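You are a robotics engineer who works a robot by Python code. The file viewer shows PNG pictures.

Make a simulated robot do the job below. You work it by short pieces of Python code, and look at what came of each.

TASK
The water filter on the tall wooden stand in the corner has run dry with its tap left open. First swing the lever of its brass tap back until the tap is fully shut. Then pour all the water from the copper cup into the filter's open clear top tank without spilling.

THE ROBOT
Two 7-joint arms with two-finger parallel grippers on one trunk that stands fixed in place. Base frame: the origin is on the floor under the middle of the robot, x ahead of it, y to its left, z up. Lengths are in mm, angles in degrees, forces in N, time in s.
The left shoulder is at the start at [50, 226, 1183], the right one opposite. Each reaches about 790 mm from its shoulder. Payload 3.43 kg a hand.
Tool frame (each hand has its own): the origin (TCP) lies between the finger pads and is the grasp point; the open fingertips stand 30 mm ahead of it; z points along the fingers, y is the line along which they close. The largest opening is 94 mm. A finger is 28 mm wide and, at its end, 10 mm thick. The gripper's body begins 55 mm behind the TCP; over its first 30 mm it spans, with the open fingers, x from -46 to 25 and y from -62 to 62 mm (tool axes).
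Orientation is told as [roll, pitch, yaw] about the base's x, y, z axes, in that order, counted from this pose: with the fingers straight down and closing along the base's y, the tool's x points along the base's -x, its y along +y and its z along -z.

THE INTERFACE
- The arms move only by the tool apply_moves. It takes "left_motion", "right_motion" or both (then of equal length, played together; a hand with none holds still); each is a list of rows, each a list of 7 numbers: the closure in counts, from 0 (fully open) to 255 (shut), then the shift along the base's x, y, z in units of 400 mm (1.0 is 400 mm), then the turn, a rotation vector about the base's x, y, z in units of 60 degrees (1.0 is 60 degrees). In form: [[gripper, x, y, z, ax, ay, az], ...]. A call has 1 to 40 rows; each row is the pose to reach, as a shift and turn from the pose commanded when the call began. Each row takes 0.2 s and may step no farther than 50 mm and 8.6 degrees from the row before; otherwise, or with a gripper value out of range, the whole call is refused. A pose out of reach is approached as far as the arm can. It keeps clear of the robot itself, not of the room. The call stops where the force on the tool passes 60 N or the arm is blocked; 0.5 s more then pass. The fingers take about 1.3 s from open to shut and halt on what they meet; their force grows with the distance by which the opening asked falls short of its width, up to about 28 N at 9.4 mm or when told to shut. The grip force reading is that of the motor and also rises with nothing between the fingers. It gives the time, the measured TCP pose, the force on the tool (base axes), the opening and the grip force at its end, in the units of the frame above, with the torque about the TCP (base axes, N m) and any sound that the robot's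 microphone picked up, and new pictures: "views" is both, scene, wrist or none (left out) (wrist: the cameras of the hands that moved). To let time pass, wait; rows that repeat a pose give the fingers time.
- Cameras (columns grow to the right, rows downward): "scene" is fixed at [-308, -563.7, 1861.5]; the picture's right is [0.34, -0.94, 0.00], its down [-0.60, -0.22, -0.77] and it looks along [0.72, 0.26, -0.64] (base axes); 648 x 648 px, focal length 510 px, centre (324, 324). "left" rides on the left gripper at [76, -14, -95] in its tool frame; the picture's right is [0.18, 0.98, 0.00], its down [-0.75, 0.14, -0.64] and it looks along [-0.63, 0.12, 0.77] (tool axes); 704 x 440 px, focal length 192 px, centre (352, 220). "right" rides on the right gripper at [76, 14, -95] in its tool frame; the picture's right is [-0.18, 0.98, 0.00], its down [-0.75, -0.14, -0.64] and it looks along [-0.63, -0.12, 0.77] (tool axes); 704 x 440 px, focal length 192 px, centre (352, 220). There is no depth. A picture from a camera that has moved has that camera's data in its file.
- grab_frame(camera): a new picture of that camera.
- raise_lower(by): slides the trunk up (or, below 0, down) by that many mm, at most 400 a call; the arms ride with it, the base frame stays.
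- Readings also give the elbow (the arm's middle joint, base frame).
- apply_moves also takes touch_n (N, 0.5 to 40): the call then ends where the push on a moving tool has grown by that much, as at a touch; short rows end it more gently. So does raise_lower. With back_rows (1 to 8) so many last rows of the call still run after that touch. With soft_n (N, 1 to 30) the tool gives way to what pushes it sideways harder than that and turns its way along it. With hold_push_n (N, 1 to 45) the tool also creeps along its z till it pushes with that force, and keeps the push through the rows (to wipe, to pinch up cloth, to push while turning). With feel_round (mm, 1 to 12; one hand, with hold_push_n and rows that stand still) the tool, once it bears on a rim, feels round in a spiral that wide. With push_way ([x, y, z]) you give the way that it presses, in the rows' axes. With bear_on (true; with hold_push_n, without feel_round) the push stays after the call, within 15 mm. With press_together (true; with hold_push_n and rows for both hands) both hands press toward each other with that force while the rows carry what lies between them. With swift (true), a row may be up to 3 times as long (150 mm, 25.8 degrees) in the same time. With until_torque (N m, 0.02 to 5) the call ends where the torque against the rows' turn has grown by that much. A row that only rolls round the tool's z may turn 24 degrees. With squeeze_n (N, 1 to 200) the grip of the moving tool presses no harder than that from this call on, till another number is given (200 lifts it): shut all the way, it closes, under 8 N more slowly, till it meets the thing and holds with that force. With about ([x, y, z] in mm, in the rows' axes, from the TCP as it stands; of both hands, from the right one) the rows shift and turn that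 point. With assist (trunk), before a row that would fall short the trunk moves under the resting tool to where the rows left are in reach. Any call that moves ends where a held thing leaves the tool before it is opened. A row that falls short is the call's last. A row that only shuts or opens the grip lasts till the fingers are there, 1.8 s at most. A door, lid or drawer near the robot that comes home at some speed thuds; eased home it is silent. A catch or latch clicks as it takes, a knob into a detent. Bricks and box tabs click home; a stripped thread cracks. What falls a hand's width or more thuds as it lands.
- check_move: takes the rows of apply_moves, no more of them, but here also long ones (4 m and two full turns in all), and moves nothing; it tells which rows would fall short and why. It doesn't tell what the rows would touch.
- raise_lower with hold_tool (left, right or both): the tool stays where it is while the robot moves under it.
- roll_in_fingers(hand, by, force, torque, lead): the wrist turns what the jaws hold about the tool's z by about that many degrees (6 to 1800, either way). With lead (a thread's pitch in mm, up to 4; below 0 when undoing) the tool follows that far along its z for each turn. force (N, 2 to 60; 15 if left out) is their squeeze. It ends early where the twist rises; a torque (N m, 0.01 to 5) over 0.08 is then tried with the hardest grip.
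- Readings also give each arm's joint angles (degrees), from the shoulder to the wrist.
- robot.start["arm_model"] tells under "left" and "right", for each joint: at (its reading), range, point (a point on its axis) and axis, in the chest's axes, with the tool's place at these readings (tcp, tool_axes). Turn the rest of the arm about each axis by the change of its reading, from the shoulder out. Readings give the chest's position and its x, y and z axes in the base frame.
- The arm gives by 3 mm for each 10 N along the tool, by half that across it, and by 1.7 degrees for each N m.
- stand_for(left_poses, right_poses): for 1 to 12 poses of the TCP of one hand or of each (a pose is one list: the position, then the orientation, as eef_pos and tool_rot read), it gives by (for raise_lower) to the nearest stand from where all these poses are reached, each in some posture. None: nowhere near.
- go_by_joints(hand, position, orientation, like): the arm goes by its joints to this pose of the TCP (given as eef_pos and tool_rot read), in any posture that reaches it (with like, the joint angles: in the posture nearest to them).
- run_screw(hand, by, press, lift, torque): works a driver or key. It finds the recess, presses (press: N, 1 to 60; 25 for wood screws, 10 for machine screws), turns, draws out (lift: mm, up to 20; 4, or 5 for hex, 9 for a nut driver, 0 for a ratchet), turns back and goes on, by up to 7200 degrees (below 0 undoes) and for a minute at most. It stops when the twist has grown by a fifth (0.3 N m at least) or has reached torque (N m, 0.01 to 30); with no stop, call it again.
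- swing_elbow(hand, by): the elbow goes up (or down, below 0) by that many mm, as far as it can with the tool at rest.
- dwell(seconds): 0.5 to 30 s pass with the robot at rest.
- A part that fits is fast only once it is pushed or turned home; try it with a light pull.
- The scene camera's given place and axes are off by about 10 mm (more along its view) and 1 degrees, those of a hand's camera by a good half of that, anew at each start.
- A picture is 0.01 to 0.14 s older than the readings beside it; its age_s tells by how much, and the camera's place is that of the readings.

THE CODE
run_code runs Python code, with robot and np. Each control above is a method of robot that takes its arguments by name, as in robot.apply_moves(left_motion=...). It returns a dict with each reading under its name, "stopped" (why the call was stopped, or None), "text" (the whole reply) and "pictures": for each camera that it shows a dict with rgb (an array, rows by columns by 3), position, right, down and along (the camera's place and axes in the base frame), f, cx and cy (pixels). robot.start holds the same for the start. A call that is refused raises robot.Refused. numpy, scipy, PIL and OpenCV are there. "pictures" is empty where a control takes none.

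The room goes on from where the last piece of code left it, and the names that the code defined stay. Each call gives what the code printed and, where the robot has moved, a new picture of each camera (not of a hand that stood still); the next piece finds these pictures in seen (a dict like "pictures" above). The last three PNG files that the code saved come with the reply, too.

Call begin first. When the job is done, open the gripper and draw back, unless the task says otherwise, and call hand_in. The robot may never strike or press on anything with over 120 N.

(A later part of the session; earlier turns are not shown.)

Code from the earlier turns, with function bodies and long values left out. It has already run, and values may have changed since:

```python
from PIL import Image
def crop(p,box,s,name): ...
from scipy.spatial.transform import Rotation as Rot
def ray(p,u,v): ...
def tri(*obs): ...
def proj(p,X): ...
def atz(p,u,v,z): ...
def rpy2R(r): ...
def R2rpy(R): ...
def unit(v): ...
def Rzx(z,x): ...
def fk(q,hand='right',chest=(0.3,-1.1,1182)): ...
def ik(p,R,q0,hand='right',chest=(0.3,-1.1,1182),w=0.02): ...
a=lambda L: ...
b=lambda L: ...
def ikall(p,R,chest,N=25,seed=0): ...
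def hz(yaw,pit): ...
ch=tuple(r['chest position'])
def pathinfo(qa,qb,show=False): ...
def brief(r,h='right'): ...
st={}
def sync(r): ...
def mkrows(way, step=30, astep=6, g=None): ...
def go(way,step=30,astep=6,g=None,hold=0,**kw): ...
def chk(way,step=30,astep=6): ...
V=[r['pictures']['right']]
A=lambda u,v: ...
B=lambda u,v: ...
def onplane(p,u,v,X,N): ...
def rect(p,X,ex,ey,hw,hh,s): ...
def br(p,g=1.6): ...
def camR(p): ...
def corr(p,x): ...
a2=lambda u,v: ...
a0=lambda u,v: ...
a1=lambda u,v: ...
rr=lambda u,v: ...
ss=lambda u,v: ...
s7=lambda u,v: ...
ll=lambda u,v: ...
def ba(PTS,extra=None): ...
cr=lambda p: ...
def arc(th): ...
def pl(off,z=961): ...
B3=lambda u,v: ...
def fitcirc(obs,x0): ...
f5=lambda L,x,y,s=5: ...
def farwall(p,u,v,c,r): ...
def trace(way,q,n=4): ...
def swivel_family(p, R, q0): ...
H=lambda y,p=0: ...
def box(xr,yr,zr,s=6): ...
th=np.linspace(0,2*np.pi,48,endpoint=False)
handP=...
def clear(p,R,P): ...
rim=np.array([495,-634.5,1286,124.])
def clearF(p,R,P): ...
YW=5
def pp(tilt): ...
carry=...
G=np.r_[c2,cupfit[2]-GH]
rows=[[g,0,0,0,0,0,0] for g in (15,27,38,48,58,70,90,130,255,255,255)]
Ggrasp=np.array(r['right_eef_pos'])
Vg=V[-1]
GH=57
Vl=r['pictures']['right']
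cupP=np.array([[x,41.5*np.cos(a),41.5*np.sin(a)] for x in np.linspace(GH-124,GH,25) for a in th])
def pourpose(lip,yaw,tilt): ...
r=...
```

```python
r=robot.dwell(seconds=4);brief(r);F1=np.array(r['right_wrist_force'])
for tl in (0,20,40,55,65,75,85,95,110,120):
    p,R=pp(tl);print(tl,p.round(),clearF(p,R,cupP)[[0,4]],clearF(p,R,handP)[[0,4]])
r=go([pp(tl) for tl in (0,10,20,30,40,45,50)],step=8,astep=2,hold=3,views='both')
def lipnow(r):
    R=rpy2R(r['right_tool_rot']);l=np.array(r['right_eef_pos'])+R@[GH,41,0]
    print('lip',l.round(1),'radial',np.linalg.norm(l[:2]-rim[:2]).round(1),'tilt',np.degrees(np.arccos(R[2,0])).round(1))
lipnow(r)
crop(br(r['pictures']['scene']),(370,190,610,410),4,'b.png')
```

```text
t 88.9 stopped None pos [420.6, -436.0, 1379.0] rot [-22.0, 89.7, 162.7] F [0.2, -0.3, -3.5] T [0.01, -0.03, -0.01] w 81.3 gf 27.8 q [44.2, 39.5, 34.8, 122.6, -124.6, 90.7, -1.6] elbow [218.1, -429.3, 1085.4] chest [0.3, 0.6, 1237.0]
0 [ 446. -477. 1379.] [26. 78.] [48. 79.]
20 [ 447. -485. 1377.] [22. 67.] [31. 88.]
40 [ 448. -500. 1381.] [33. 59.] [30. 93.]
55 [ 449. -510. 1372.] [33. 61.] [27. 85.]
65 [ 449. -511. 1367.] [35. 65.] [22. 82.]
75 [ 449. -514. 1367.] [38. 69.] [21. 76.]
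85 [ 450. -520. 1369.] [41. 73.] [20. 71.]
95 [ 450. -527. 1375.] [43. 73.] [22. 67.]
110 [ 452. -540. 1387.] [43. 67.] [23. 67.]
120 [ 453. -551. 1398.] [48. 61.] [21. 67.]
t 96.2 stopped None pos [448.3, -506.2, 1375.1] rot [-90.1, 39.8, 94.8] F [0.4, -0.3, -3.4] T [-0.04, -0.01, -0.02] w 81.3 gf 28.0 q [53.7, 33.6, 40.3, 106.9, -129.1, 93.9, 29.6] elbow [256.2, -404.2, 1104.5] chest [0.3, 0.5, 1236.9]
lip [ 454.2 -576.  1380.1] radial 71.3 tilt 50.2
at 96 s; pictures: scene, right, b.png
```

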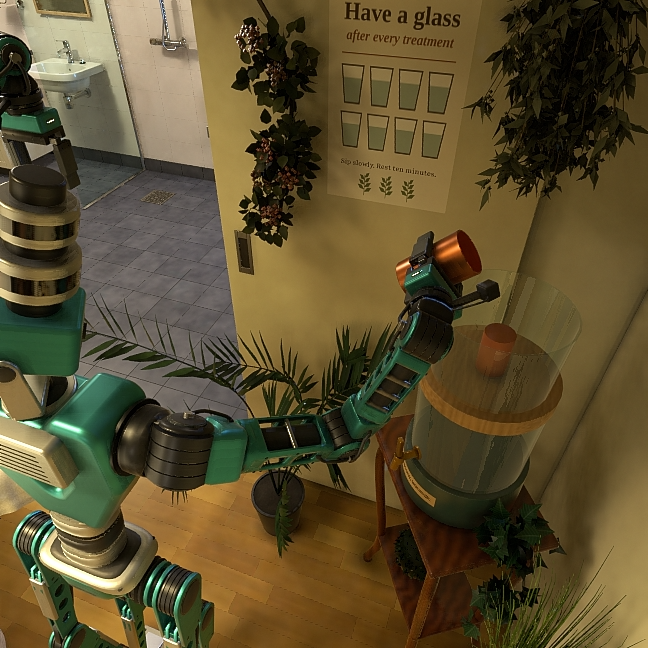

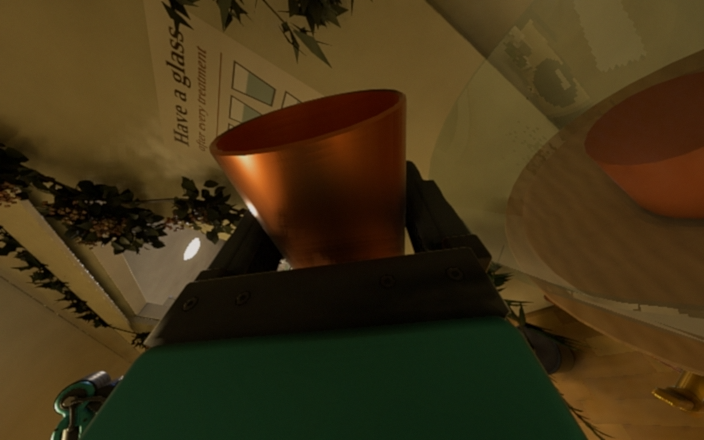

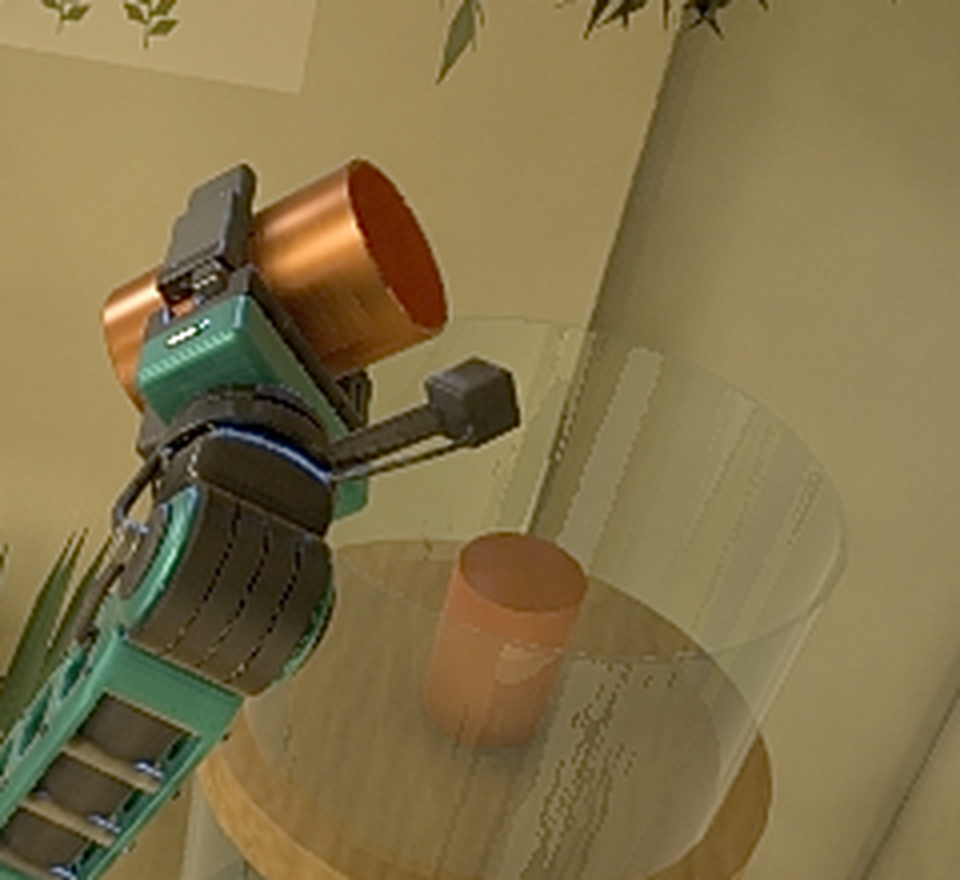

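```python
r=go([pp(tl) for tl in np.r_[np.arange(51,64,1.0),np.arange(64,73.1,0.6)]],step=8,astep=2,views='both');lipnow(r)
crop(br(r['pictures']['scene']),(370,210,610,430),4,'b.png')
crop(br(r['pictures']['right']),(300,0,704,300),3,'a.png')
```

```text
t 102.5 stopped None pos [450.0, -514.2, 1367.6] rot [-90.0, 17.0, 94.8] F [0.0, -0.4, -3.1] T [-0.02, -0.01, -0.01] w 81.3 gf 27.2 q [56.7, 29.8, 43.5, 105.9, -132.5, 97.3, 47.4] elbow [272.6, -390.2, 1111.7] chest [0.2, 0.5, 1237.0]
lip [ 455.6 -580.5 1345.1] radial 66.9 tilt 73.0
at 102 s; pictures: scene, right, b.png, a.png
```

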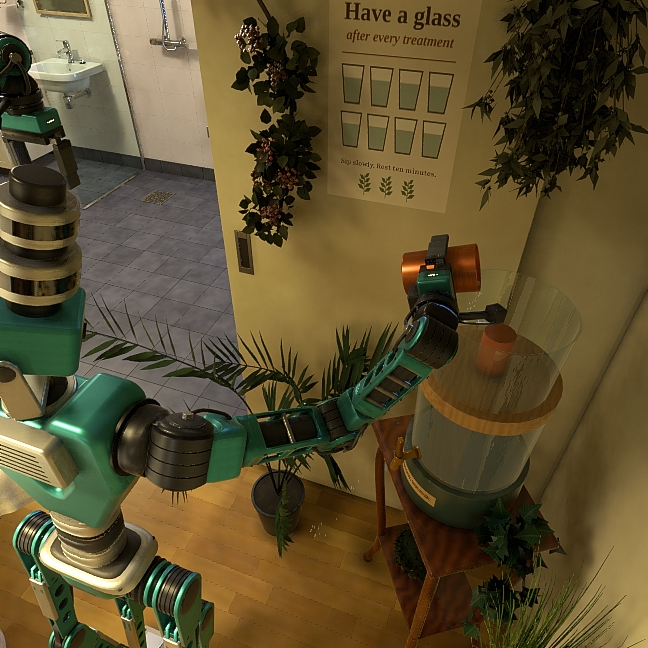

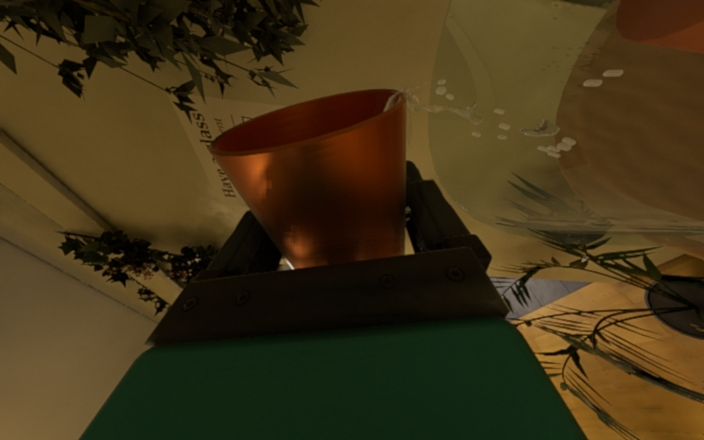

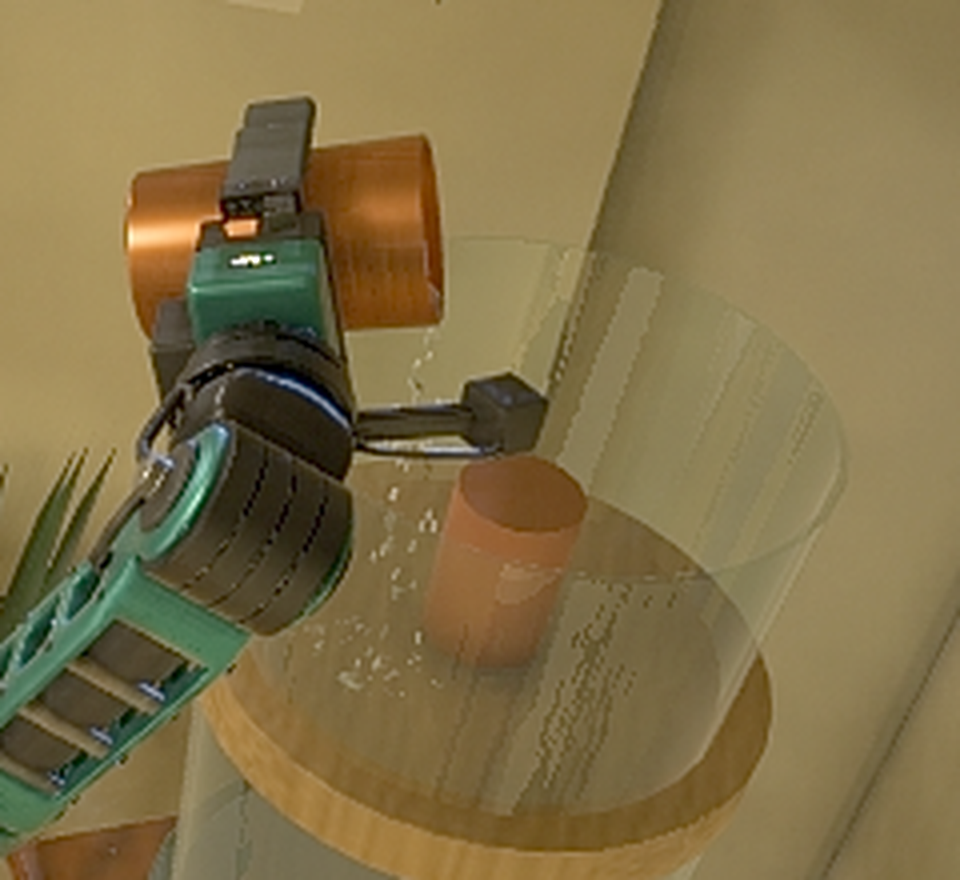

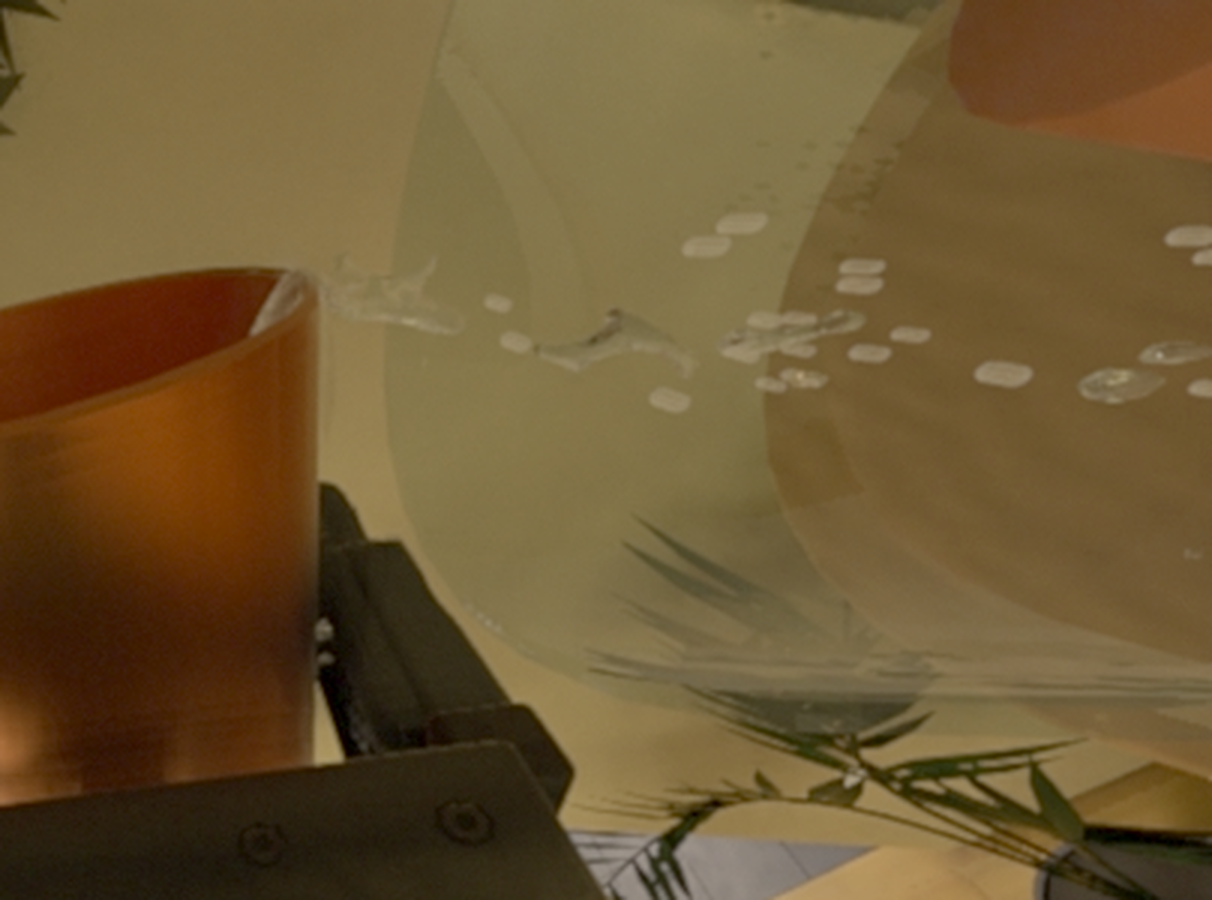

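```python
Sp=r['pictures']['scene'];Wp=r['pictures']['right'];seen0=dict(seen)
p,R=pp(73)
r=go([(p+[0,-8,4],pp(68)[1]),(p+[0,-20,10],pp(64)[1])],step=14,astep=5,hold=1,views='both');lipnow(r)
Sq=r['pictures']['scene']
Image.fromarray(np.hstack([br(x)[400:600,270:450] for x in (Sp,seen0['scene'],Sq)])).resize((1620,600),Image.LANCZOS).save('a.png')
crop(br(Sq),(370,210,610,450),4,'b.png')
```

```text
t 107.2 stopped None pos [448.1, -534.3, 1377.0] rot [-89.9, 25.9, 95.0] F [-0.4, -0.2, -3.2] T [-0.07, -0.03, 0.0] w 81.3 gf 28.0 q [58.2, 34.2, 42.5, 100.7, -130.3, 96.0, 38.0] elbow [266.9, -406.8, 1120.5] chest [0.4, -0.5, 1237.5]
lip [ 454.1 -603.2 1365. ] radial 51.5 tilt 64.1
at 107 s; pictures: scene, right, a.png, b.png
```

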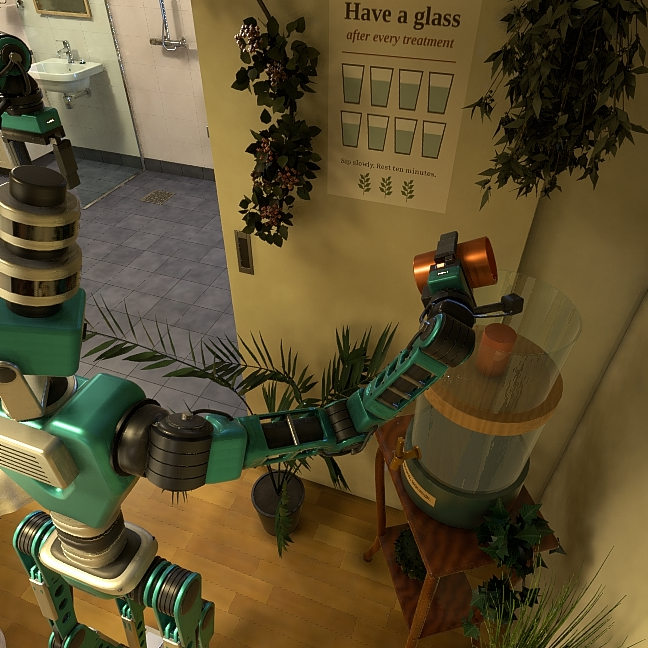

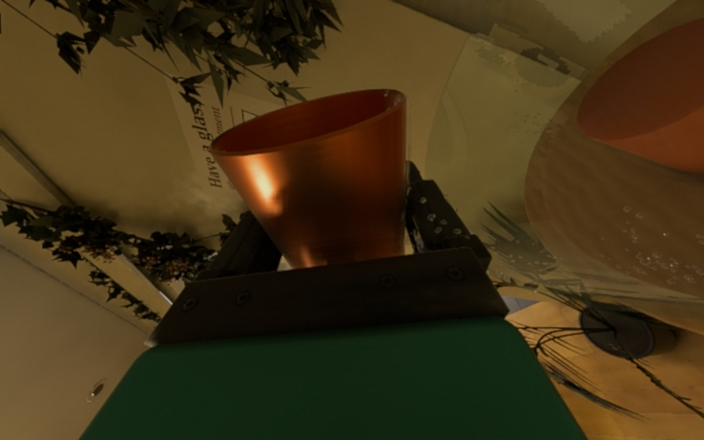

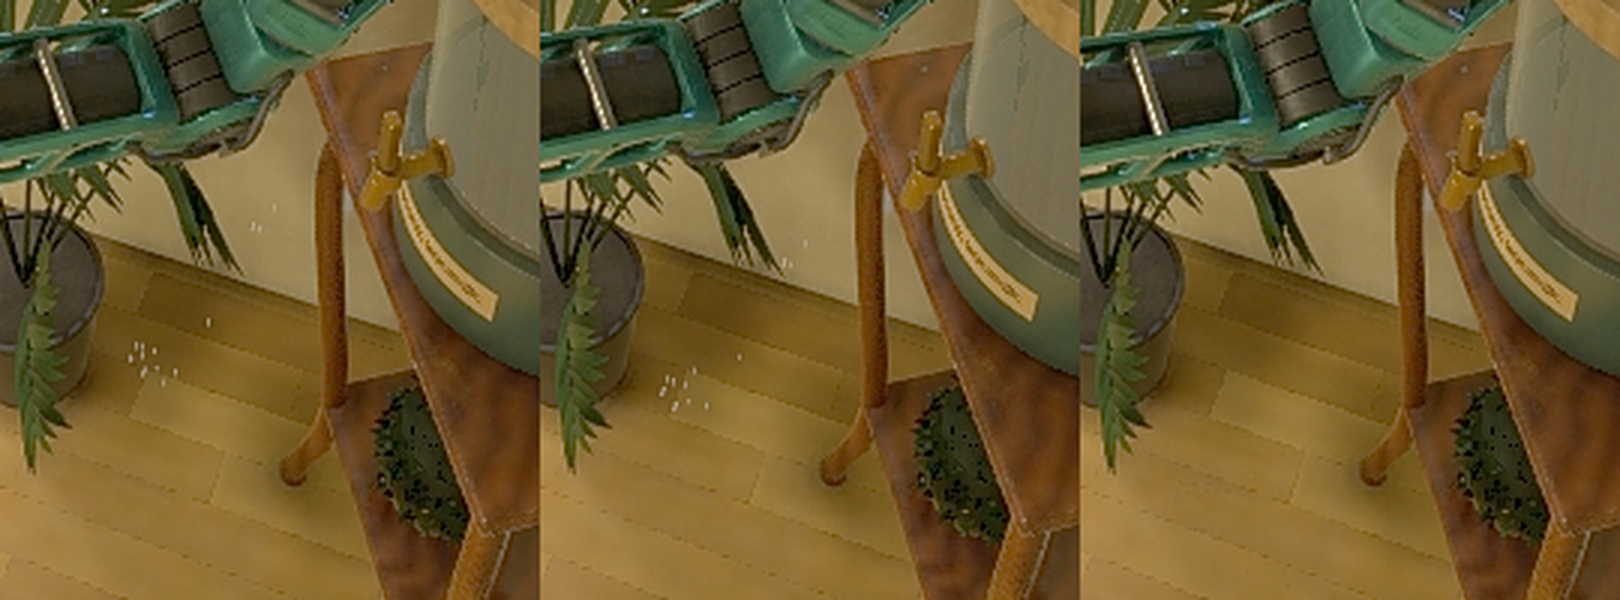

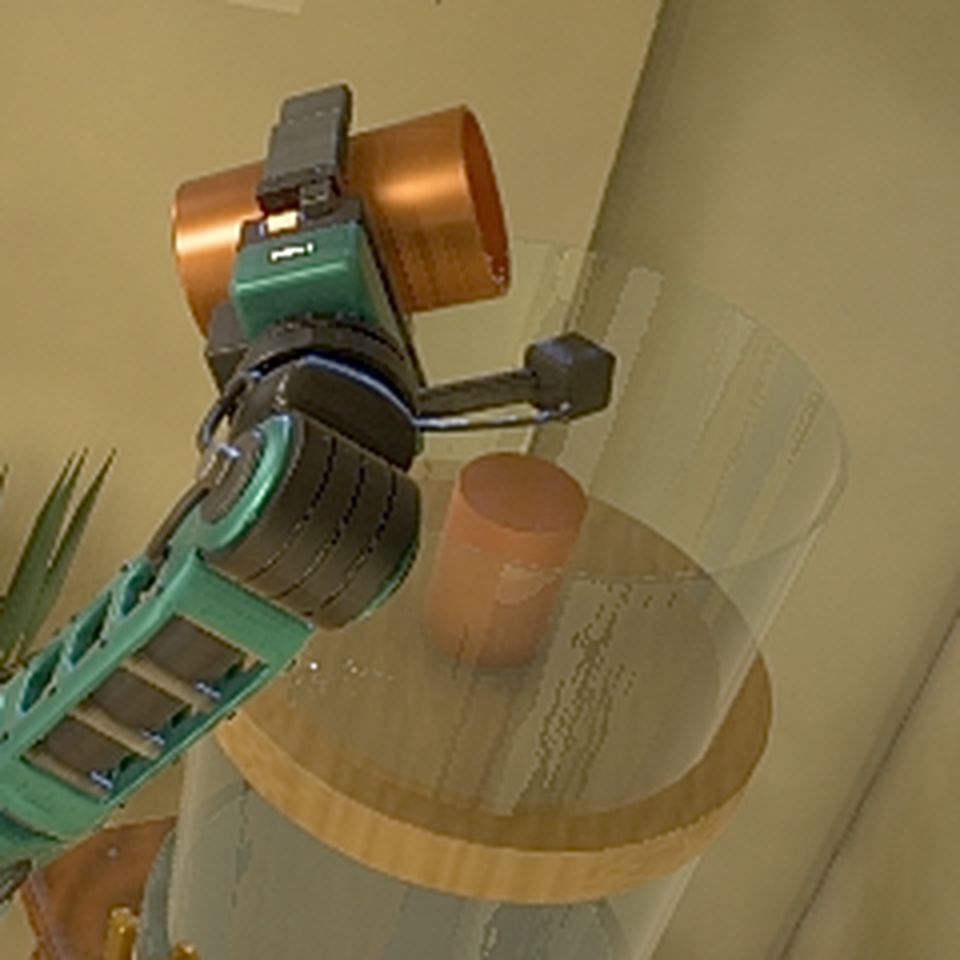

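```python
Wq=r['pictures']['right']
def pq(tilt):
    R=H(YW)@Rot.from_euler('z',tilt,degrees=True).as_matrix()
    s=np.interp(tilt,[64,90,120],[38,36,25])
    lip=np.r_[rim[:2],0]+H(YW)[:,1]*s-hz(YW,0)*20
    p=lip-R@np.array([GH,41,0])
    p[2]=0;p[2]=rim[2]+14-(handP@R.T)[:,2].min()
    return p,R
q=np.array(r['right_joint angles'])
for tl in (64,70,76,82,90,100,110,120):
    p,R=pq(tl);q,e=ik(p,R,q,'right',ch,w=0.1);pts=fk(q,'right',ch)[2]
    fa=np.array([pts[3]+(pts[5]-pts[3])*s for s in np.linspace(0,1,12)])
    print(tl,p.round(),'lip z',(p+R@[GH,41,0])[2].round(),clearF(p,R,cupP)[[0,4]],clearF(p,R,handP)[[0,4]],'forearm',clearF(np.zeros(3),np.eye(3),fa)[:2],q.round())
chk([pq(tl) for tl in (64,70,76,82,90,100,110,120)],astep=8)
crop(br(Wq),(100,0,500,270),3.5,'a.png')
crop(br(Wp),(100,0,500,270),3.5,'b.png')
```

```text
64 [ 472. -605. 1379.] lip z 1367.0 [26. 65.] [14. 54.] forearm [109. 154.] [  64.   41.   42.   81. -129.   90.   27.]
70 [ 472. -606. 1377.] lip z 1358.0 [29. 65.] [14. 55.] forearm [108. 153.] [  64.   40.   42.   81. -130.   91.   32.]
76 [ 473. -608. 1374.] lip z 1348.0 [32. 65.] [14. 56.] forearm [107. 152.] [  65.   39.   43.   80. -131.   91.   37.]
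82 [ 473. -611. 1371.] lip z 1338.0 [34. 65.] [14. 59.] forearm [105. 151.] [  65.   39.   44.   80. -132.   92.   42.]
90 [ 473. -615. 1365.] lip z 1324.0 [38. 64.] [14. 66.] forearm [102. 149.] [  66.   38.   46.   79. -133.   93.   48.]
100 [ 474. -620. 1368.] lip z 1318.0 [32. 56.] [14. 73.] forearm [102. 151.] [  68.   38.   47.   78. -135.   93.   56.]
110 [ 474. -625. 1378.] lip z 1320.0 [34. 48.] [14. 80.] forearm [103. 156.] [  72.   38.   46.   75. -138.   94.   65.]
120 [ 475. -632. 1391.] lip z 1327.0 [41. 45.] [14. 89.] forearm [106. 163.] [  76.   39.   46.   72. -140.   95.   74.]
every row is in reach
at 110 s; pictures: scene, a.png, b.png
```

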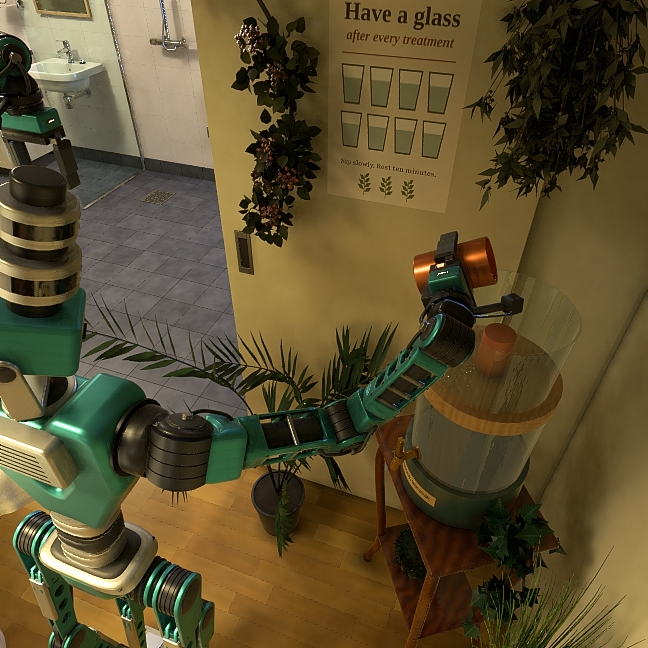

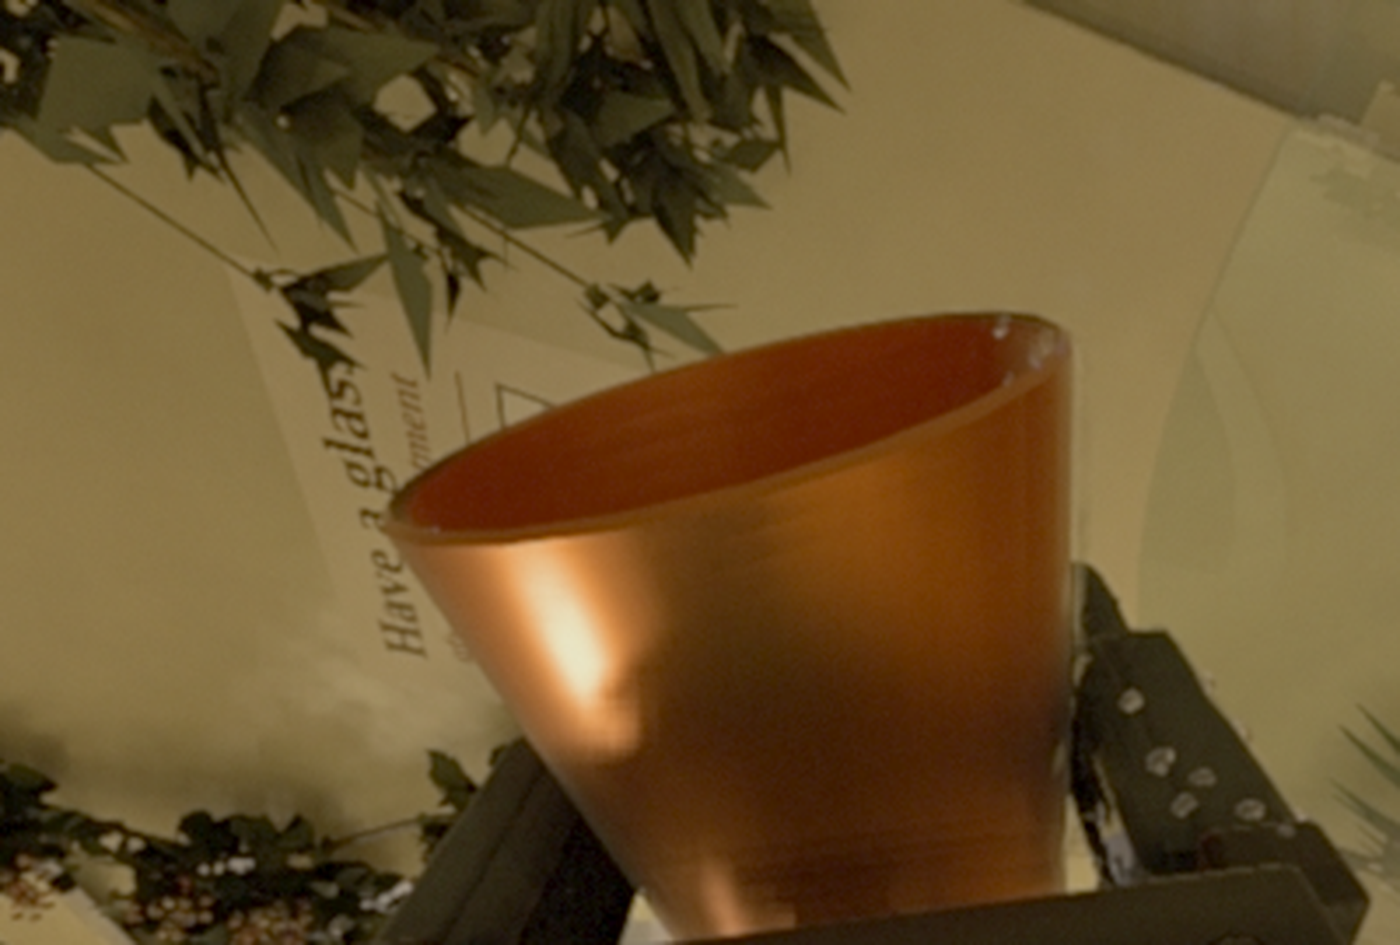

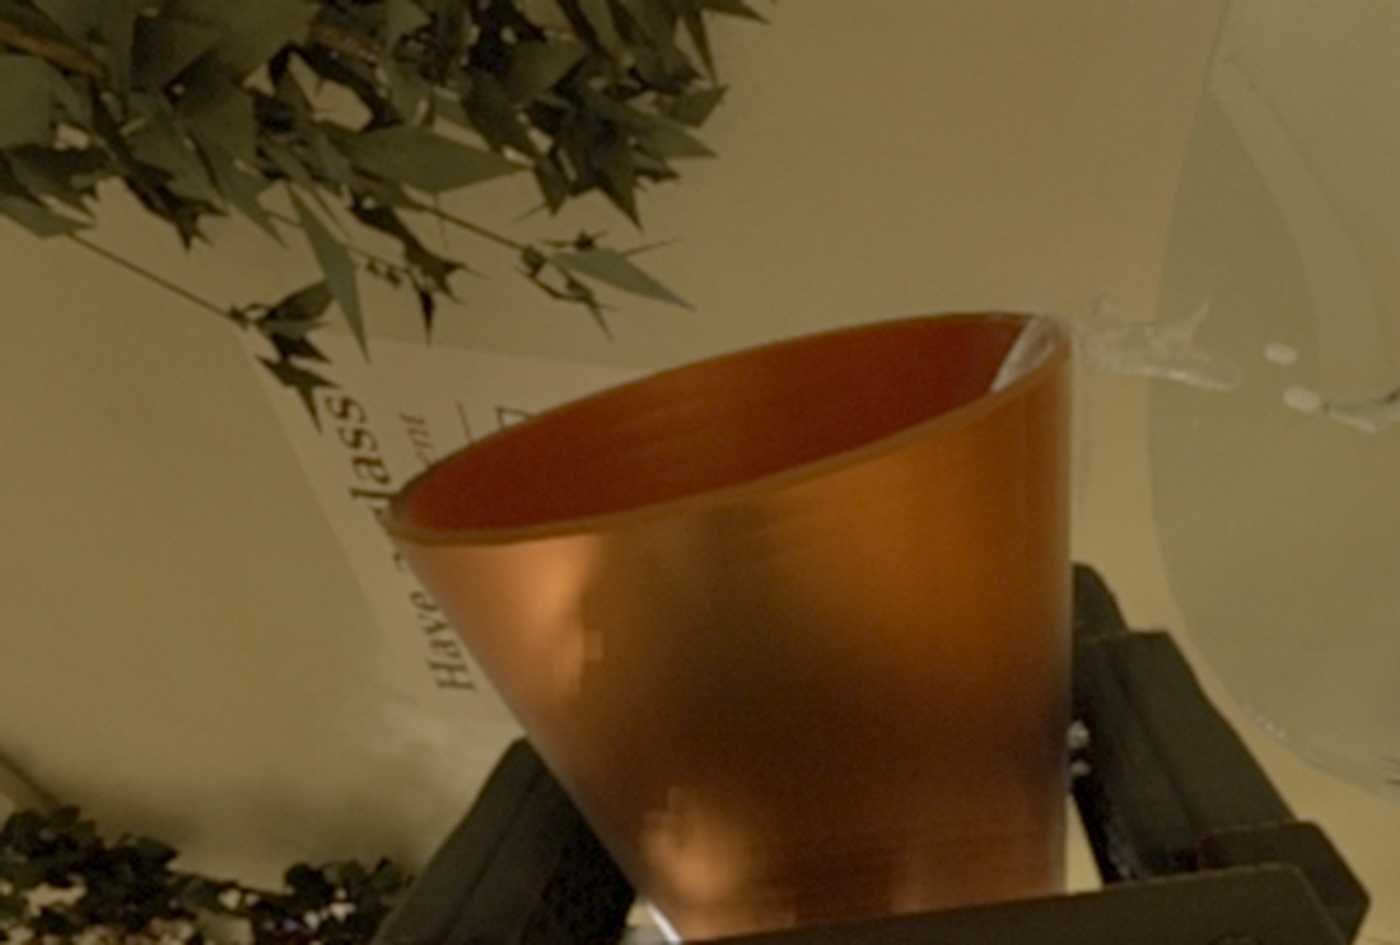

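```python
p,R=pq(64)
r=go([(st['p']+[1,-3,3],None),(st['p']+[3,-8,7],None),(p+[-1,3,5],R),(p+[0,0,2],R)],step=4,hold=2,touch_n=5,views='both');lipnow(r)
crop(br(r['pictures']['scene']),(400,210,620,450),4,'b.png')
```

```text
t 114.9 stopped None pos [472.6, -605.4, 1380.8] rot [-90.0, 25.8, 95.0] F [0.7, -0.9, -2.6] T [-0.02, -0.01, 0.02] w 81.3 gf 27.6 q [64.1, 41.3, 40.9, 80.5, -128.6, 89.9, 27.6] elbow [252.2, -435.2, 1154.5] chest [0.4, -0.6, 1237.7]
lip [ 478.6 -674.3 1368.7] radial 43.0 tilt 64.2
at 115 s; pictures: scene, right, b.png
```

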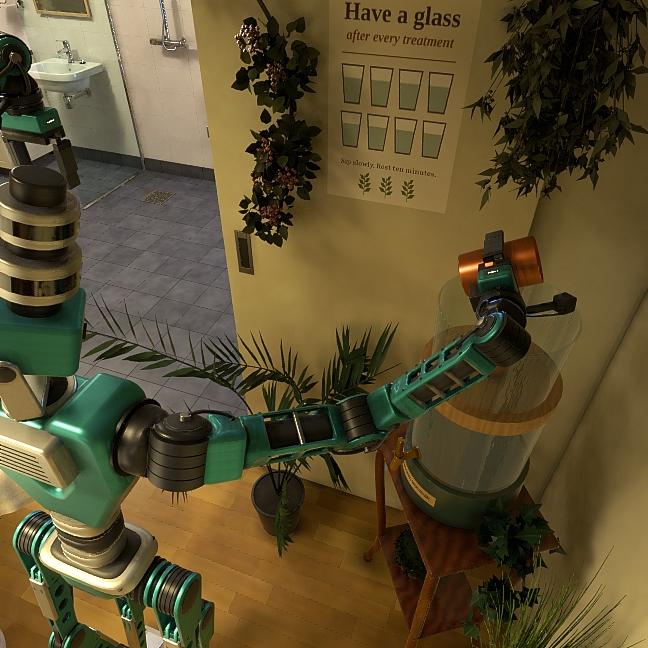

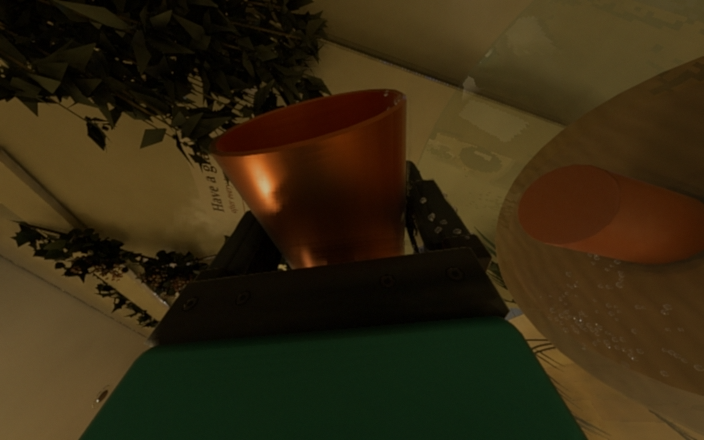

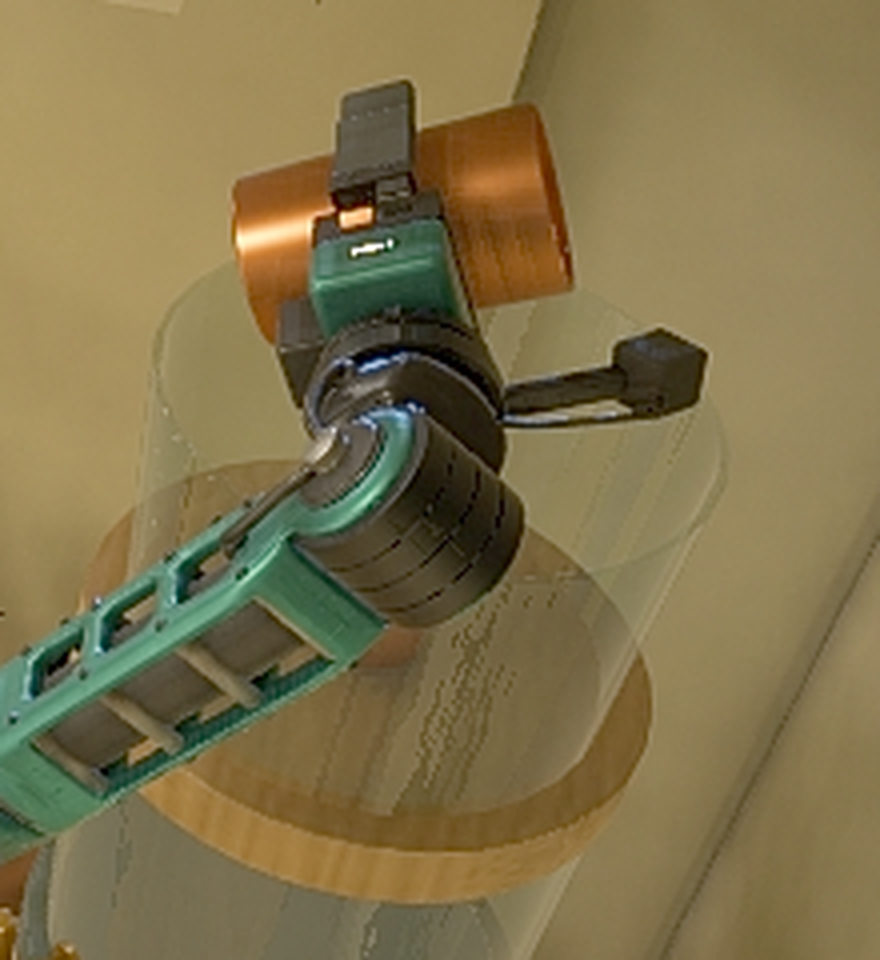

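```python
def pq2(t): p,R=pq(t);return p+[0,0,2],R
r=go([pq2(tl) for tl in [65.5,67.5]+list(np.arange(70,96.1,2.0))],step=20,astep=4,views='both');lipnow(r)
A1=r['pictures']
r=go([pq2(tl) for tl in np.arange(98,116.1,2.0)],step=20,astep=4,hold=10,views='both');lipnow(r)
Image.fromarray(np.hstack([br(A1['scene'])[210:610,300:620],br(r['pictures']['scene'])[210:610,300:620]])).resize((1600,1000),Image.LANCZOS).save('b.png')
Image.fromarray(np.vstack([br(A1['right'])[0:300,150:704],br(r['pictures']['right'])[0:300,150:704]])).resize((1108,1200),Image.LANCZOS).save('a.png')
```

```text
t 118.7 stopped None pos [473.9, -618.0, 1370.1] rot [-90.0, -5.9, 95.2] F [0.5, -0.4, -1.2] T [-0.02, -0.02, 0.02] w 81.2 gf 27.2 q [67.8, 38.9, 45.2, 77.7, -133.4, 92.9, 53.6] elbow [265.8, -427.3, 1164.1] chest [0.2, -0.1, 1236.3]
lip [ 478.7 -670.3 1323.5] radial 39.3 tilt 95.9
t 122.8 stopped None pos [475.6, -630.4, 1390.0] rot [-90.2, -25.9, 95.0] F [0.4, 0.1, -2.4] T [-0.01, -0.01, 0.0] w 81.2 gf 27.2 q [73.8, 40.1, 43.6, 72.5, -136.5, 93.0, 71.7] elbow [268.3, -429.3, 1187.6] chest [0.2, 0.3, 1237.1]
lip [ 478.7 -663.6 1328.2] radial 33.4 tilt 115.9
at 123 s; pictures: scene, right, b.png, a.png
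```

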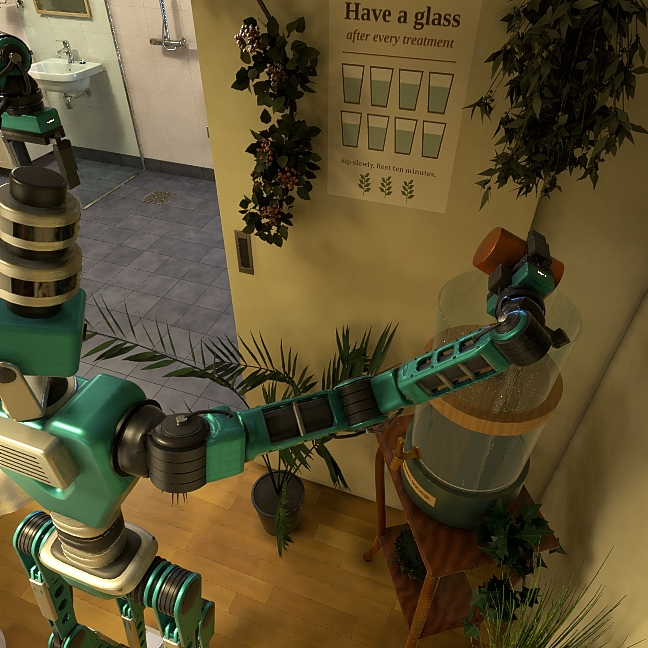

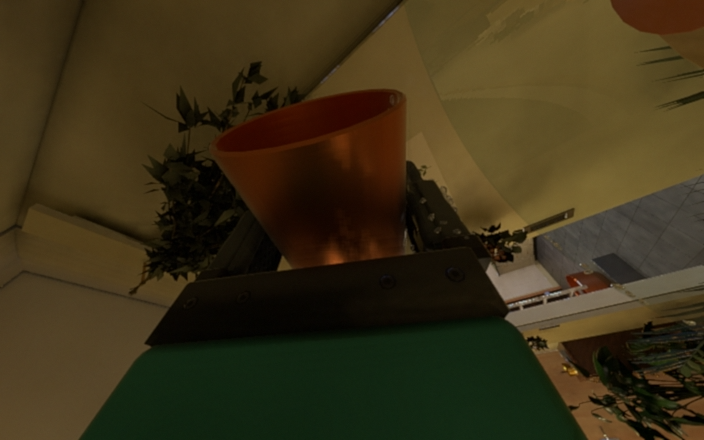

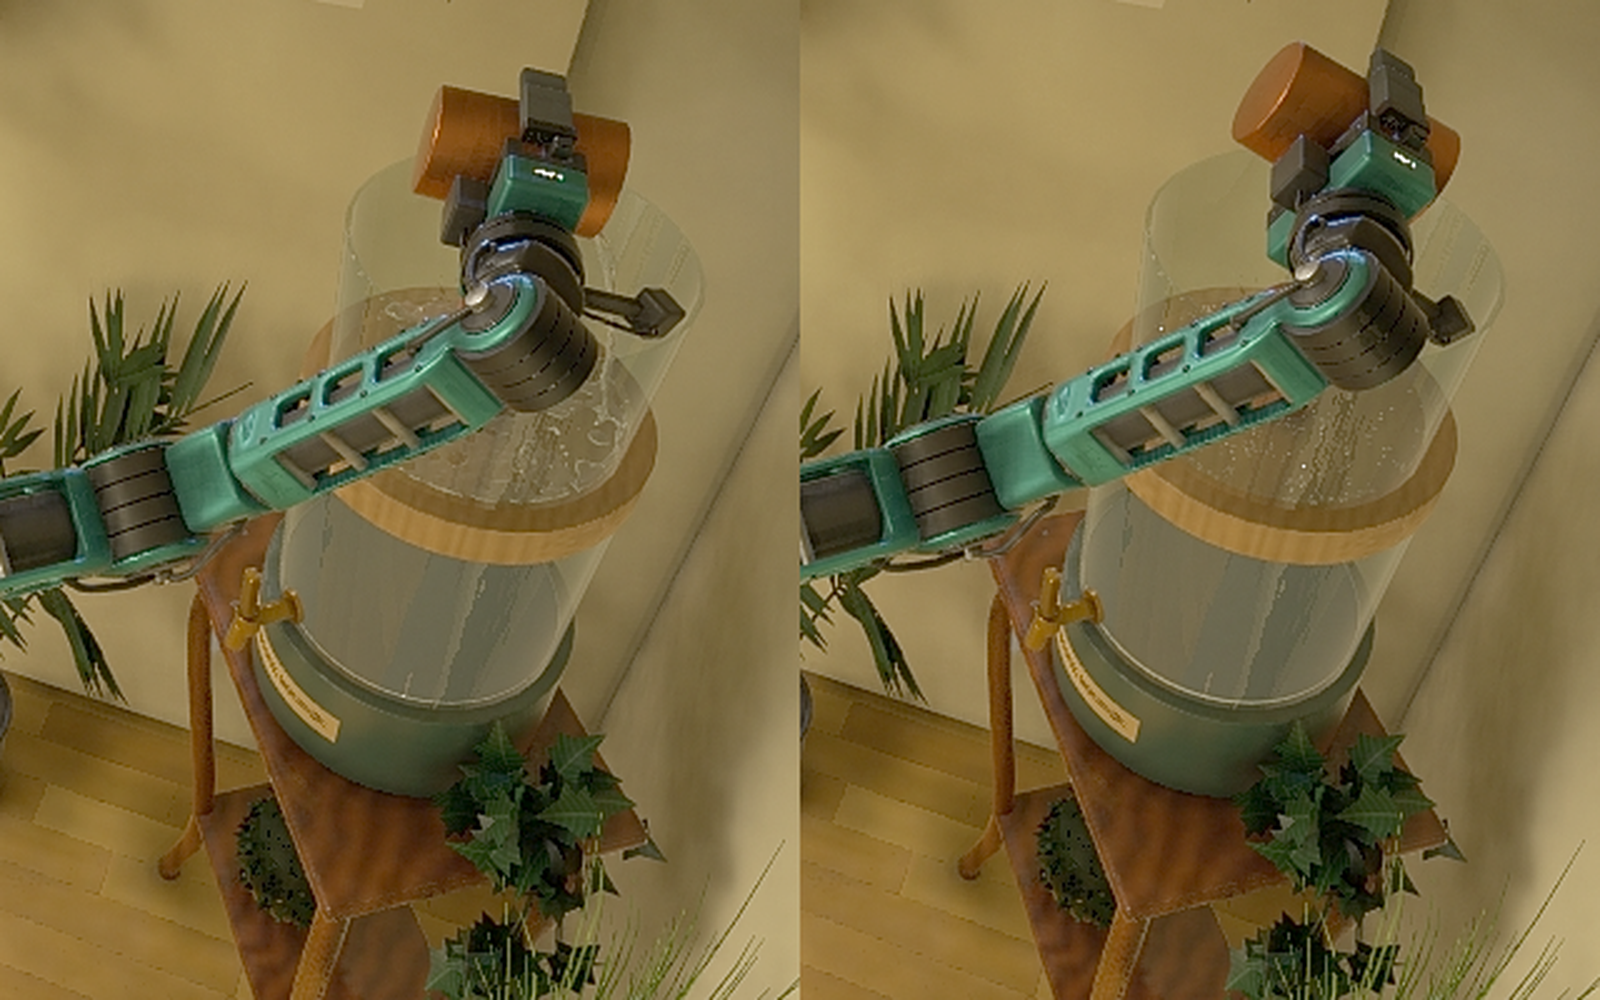

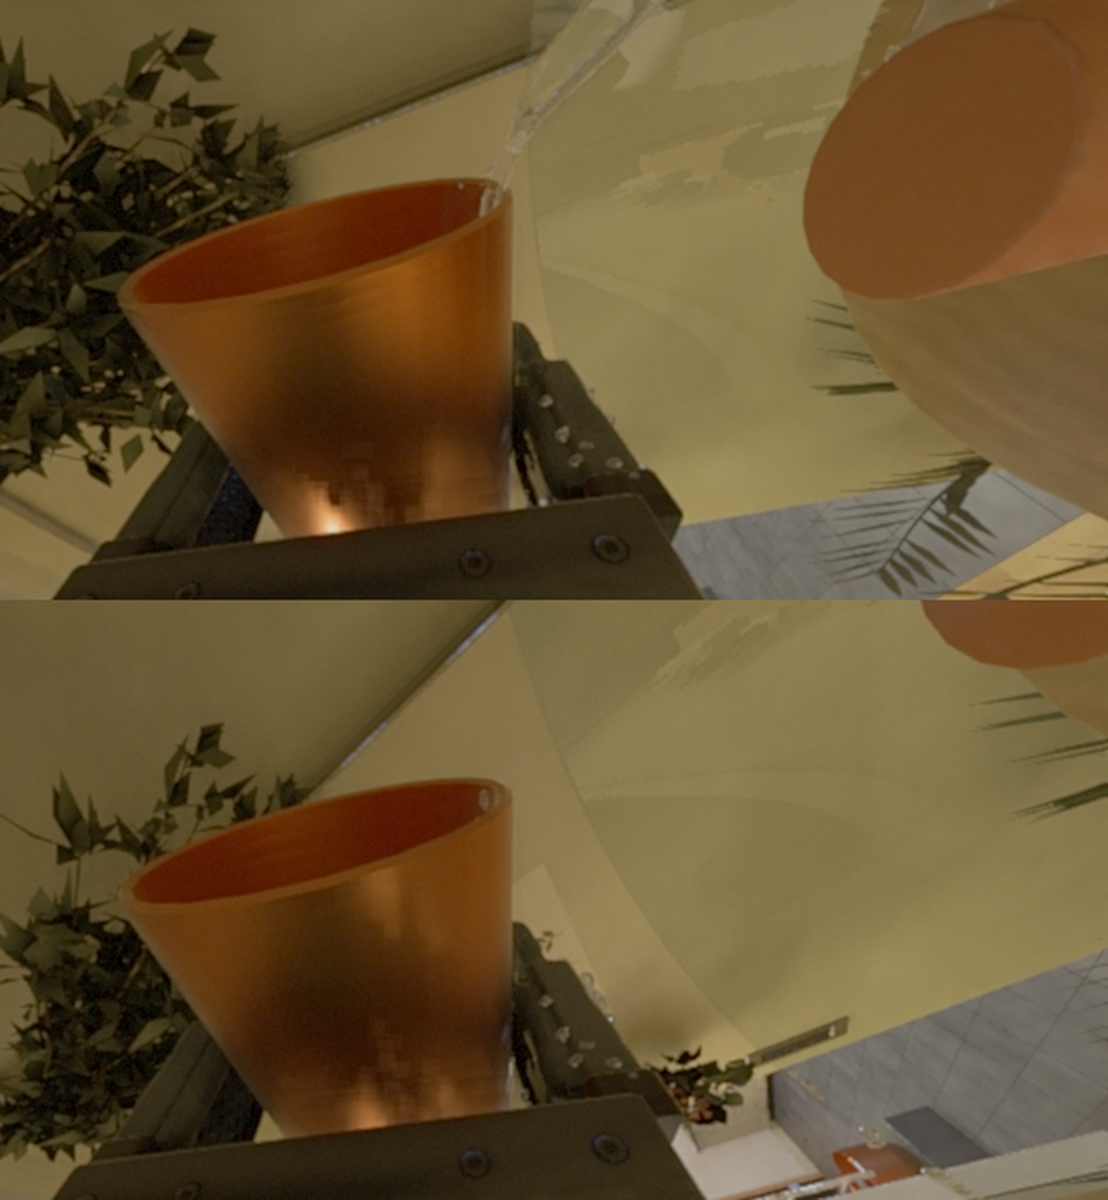

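```python
for tl in (125,135):
    p,R=pq2(tl);print(tl,p.round(),clearF(p,R,cupP)[[0,4]],clearF(p,R,handP)[[0,4]])
r=go([pq2(tl) for tl in (120,125,130,135)],step=10,astep=2.5,hold=8,views='none')
p,R=pq2(135)
r=go([(p+[0,0,14],R),(p,R)]*3,step=15,hold=3,views='none')
r=robot.dwell(seconds=4);brief(r);lipnow(r)
w=robot.grab_frame(camera='right')['pictures']['right'];crop(br(w),(150,0,560,300),3,'a.png')
```

```text
125 [ 475. -638. 1399.] [46. 46.] [16. 86.]
135 [ 476. -650. 1408.] [52. 53.] [16. 82.]
t 126.4 stopped None pos [476.0, -651.2, 1409.3] rot [-89.8, -45.0, 94.5] F [-0.1, -0.3, -2.2] T [0.0, -0.03, -0.01] w 81.2 gf 27.8 q [81.9, 42.9, 41.4, 63.2, -140.1, 92.3, 87.3] elbow [262.3, -440.1, 1217.9] chest [0.2, 0.3, 1237.1]
t 128.4 stopped None pos [476.7, -651.1, 1408.3] rot [-89.8, -45.0, 94.5] F [0.4, 0.1, -2.6] T [-0.02, -0.03, 0.02] w 81.2 gf 26.9 q [79.8, 44.2, 39.4, 63.6, -136.8, 90.9, 89.0] elbow [261.0, -450.3, 1214.6] chest [-0.2, -0.8, 1236.3]
t 132.4 stopped None pos [476.5, -650.9, 1408.5] rot [-89.8, -45.0, 94.5] F [1.3, 0.0, -2.4] T [0.01, -0.02, 0.01] w 81.2 gf 27.0 q [79.8, 44.2, 39.4, 63.6, -136.8, 90.9, 89.0] elbow [261.0, -450.3, 1214.6] chest [-0.4, -0.6, 1236.3]
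lip [ 477.2 -662.2 1339.2] radial 32.9 tilt 135.0
at 132 s; pictures: scene, right, a.png
```

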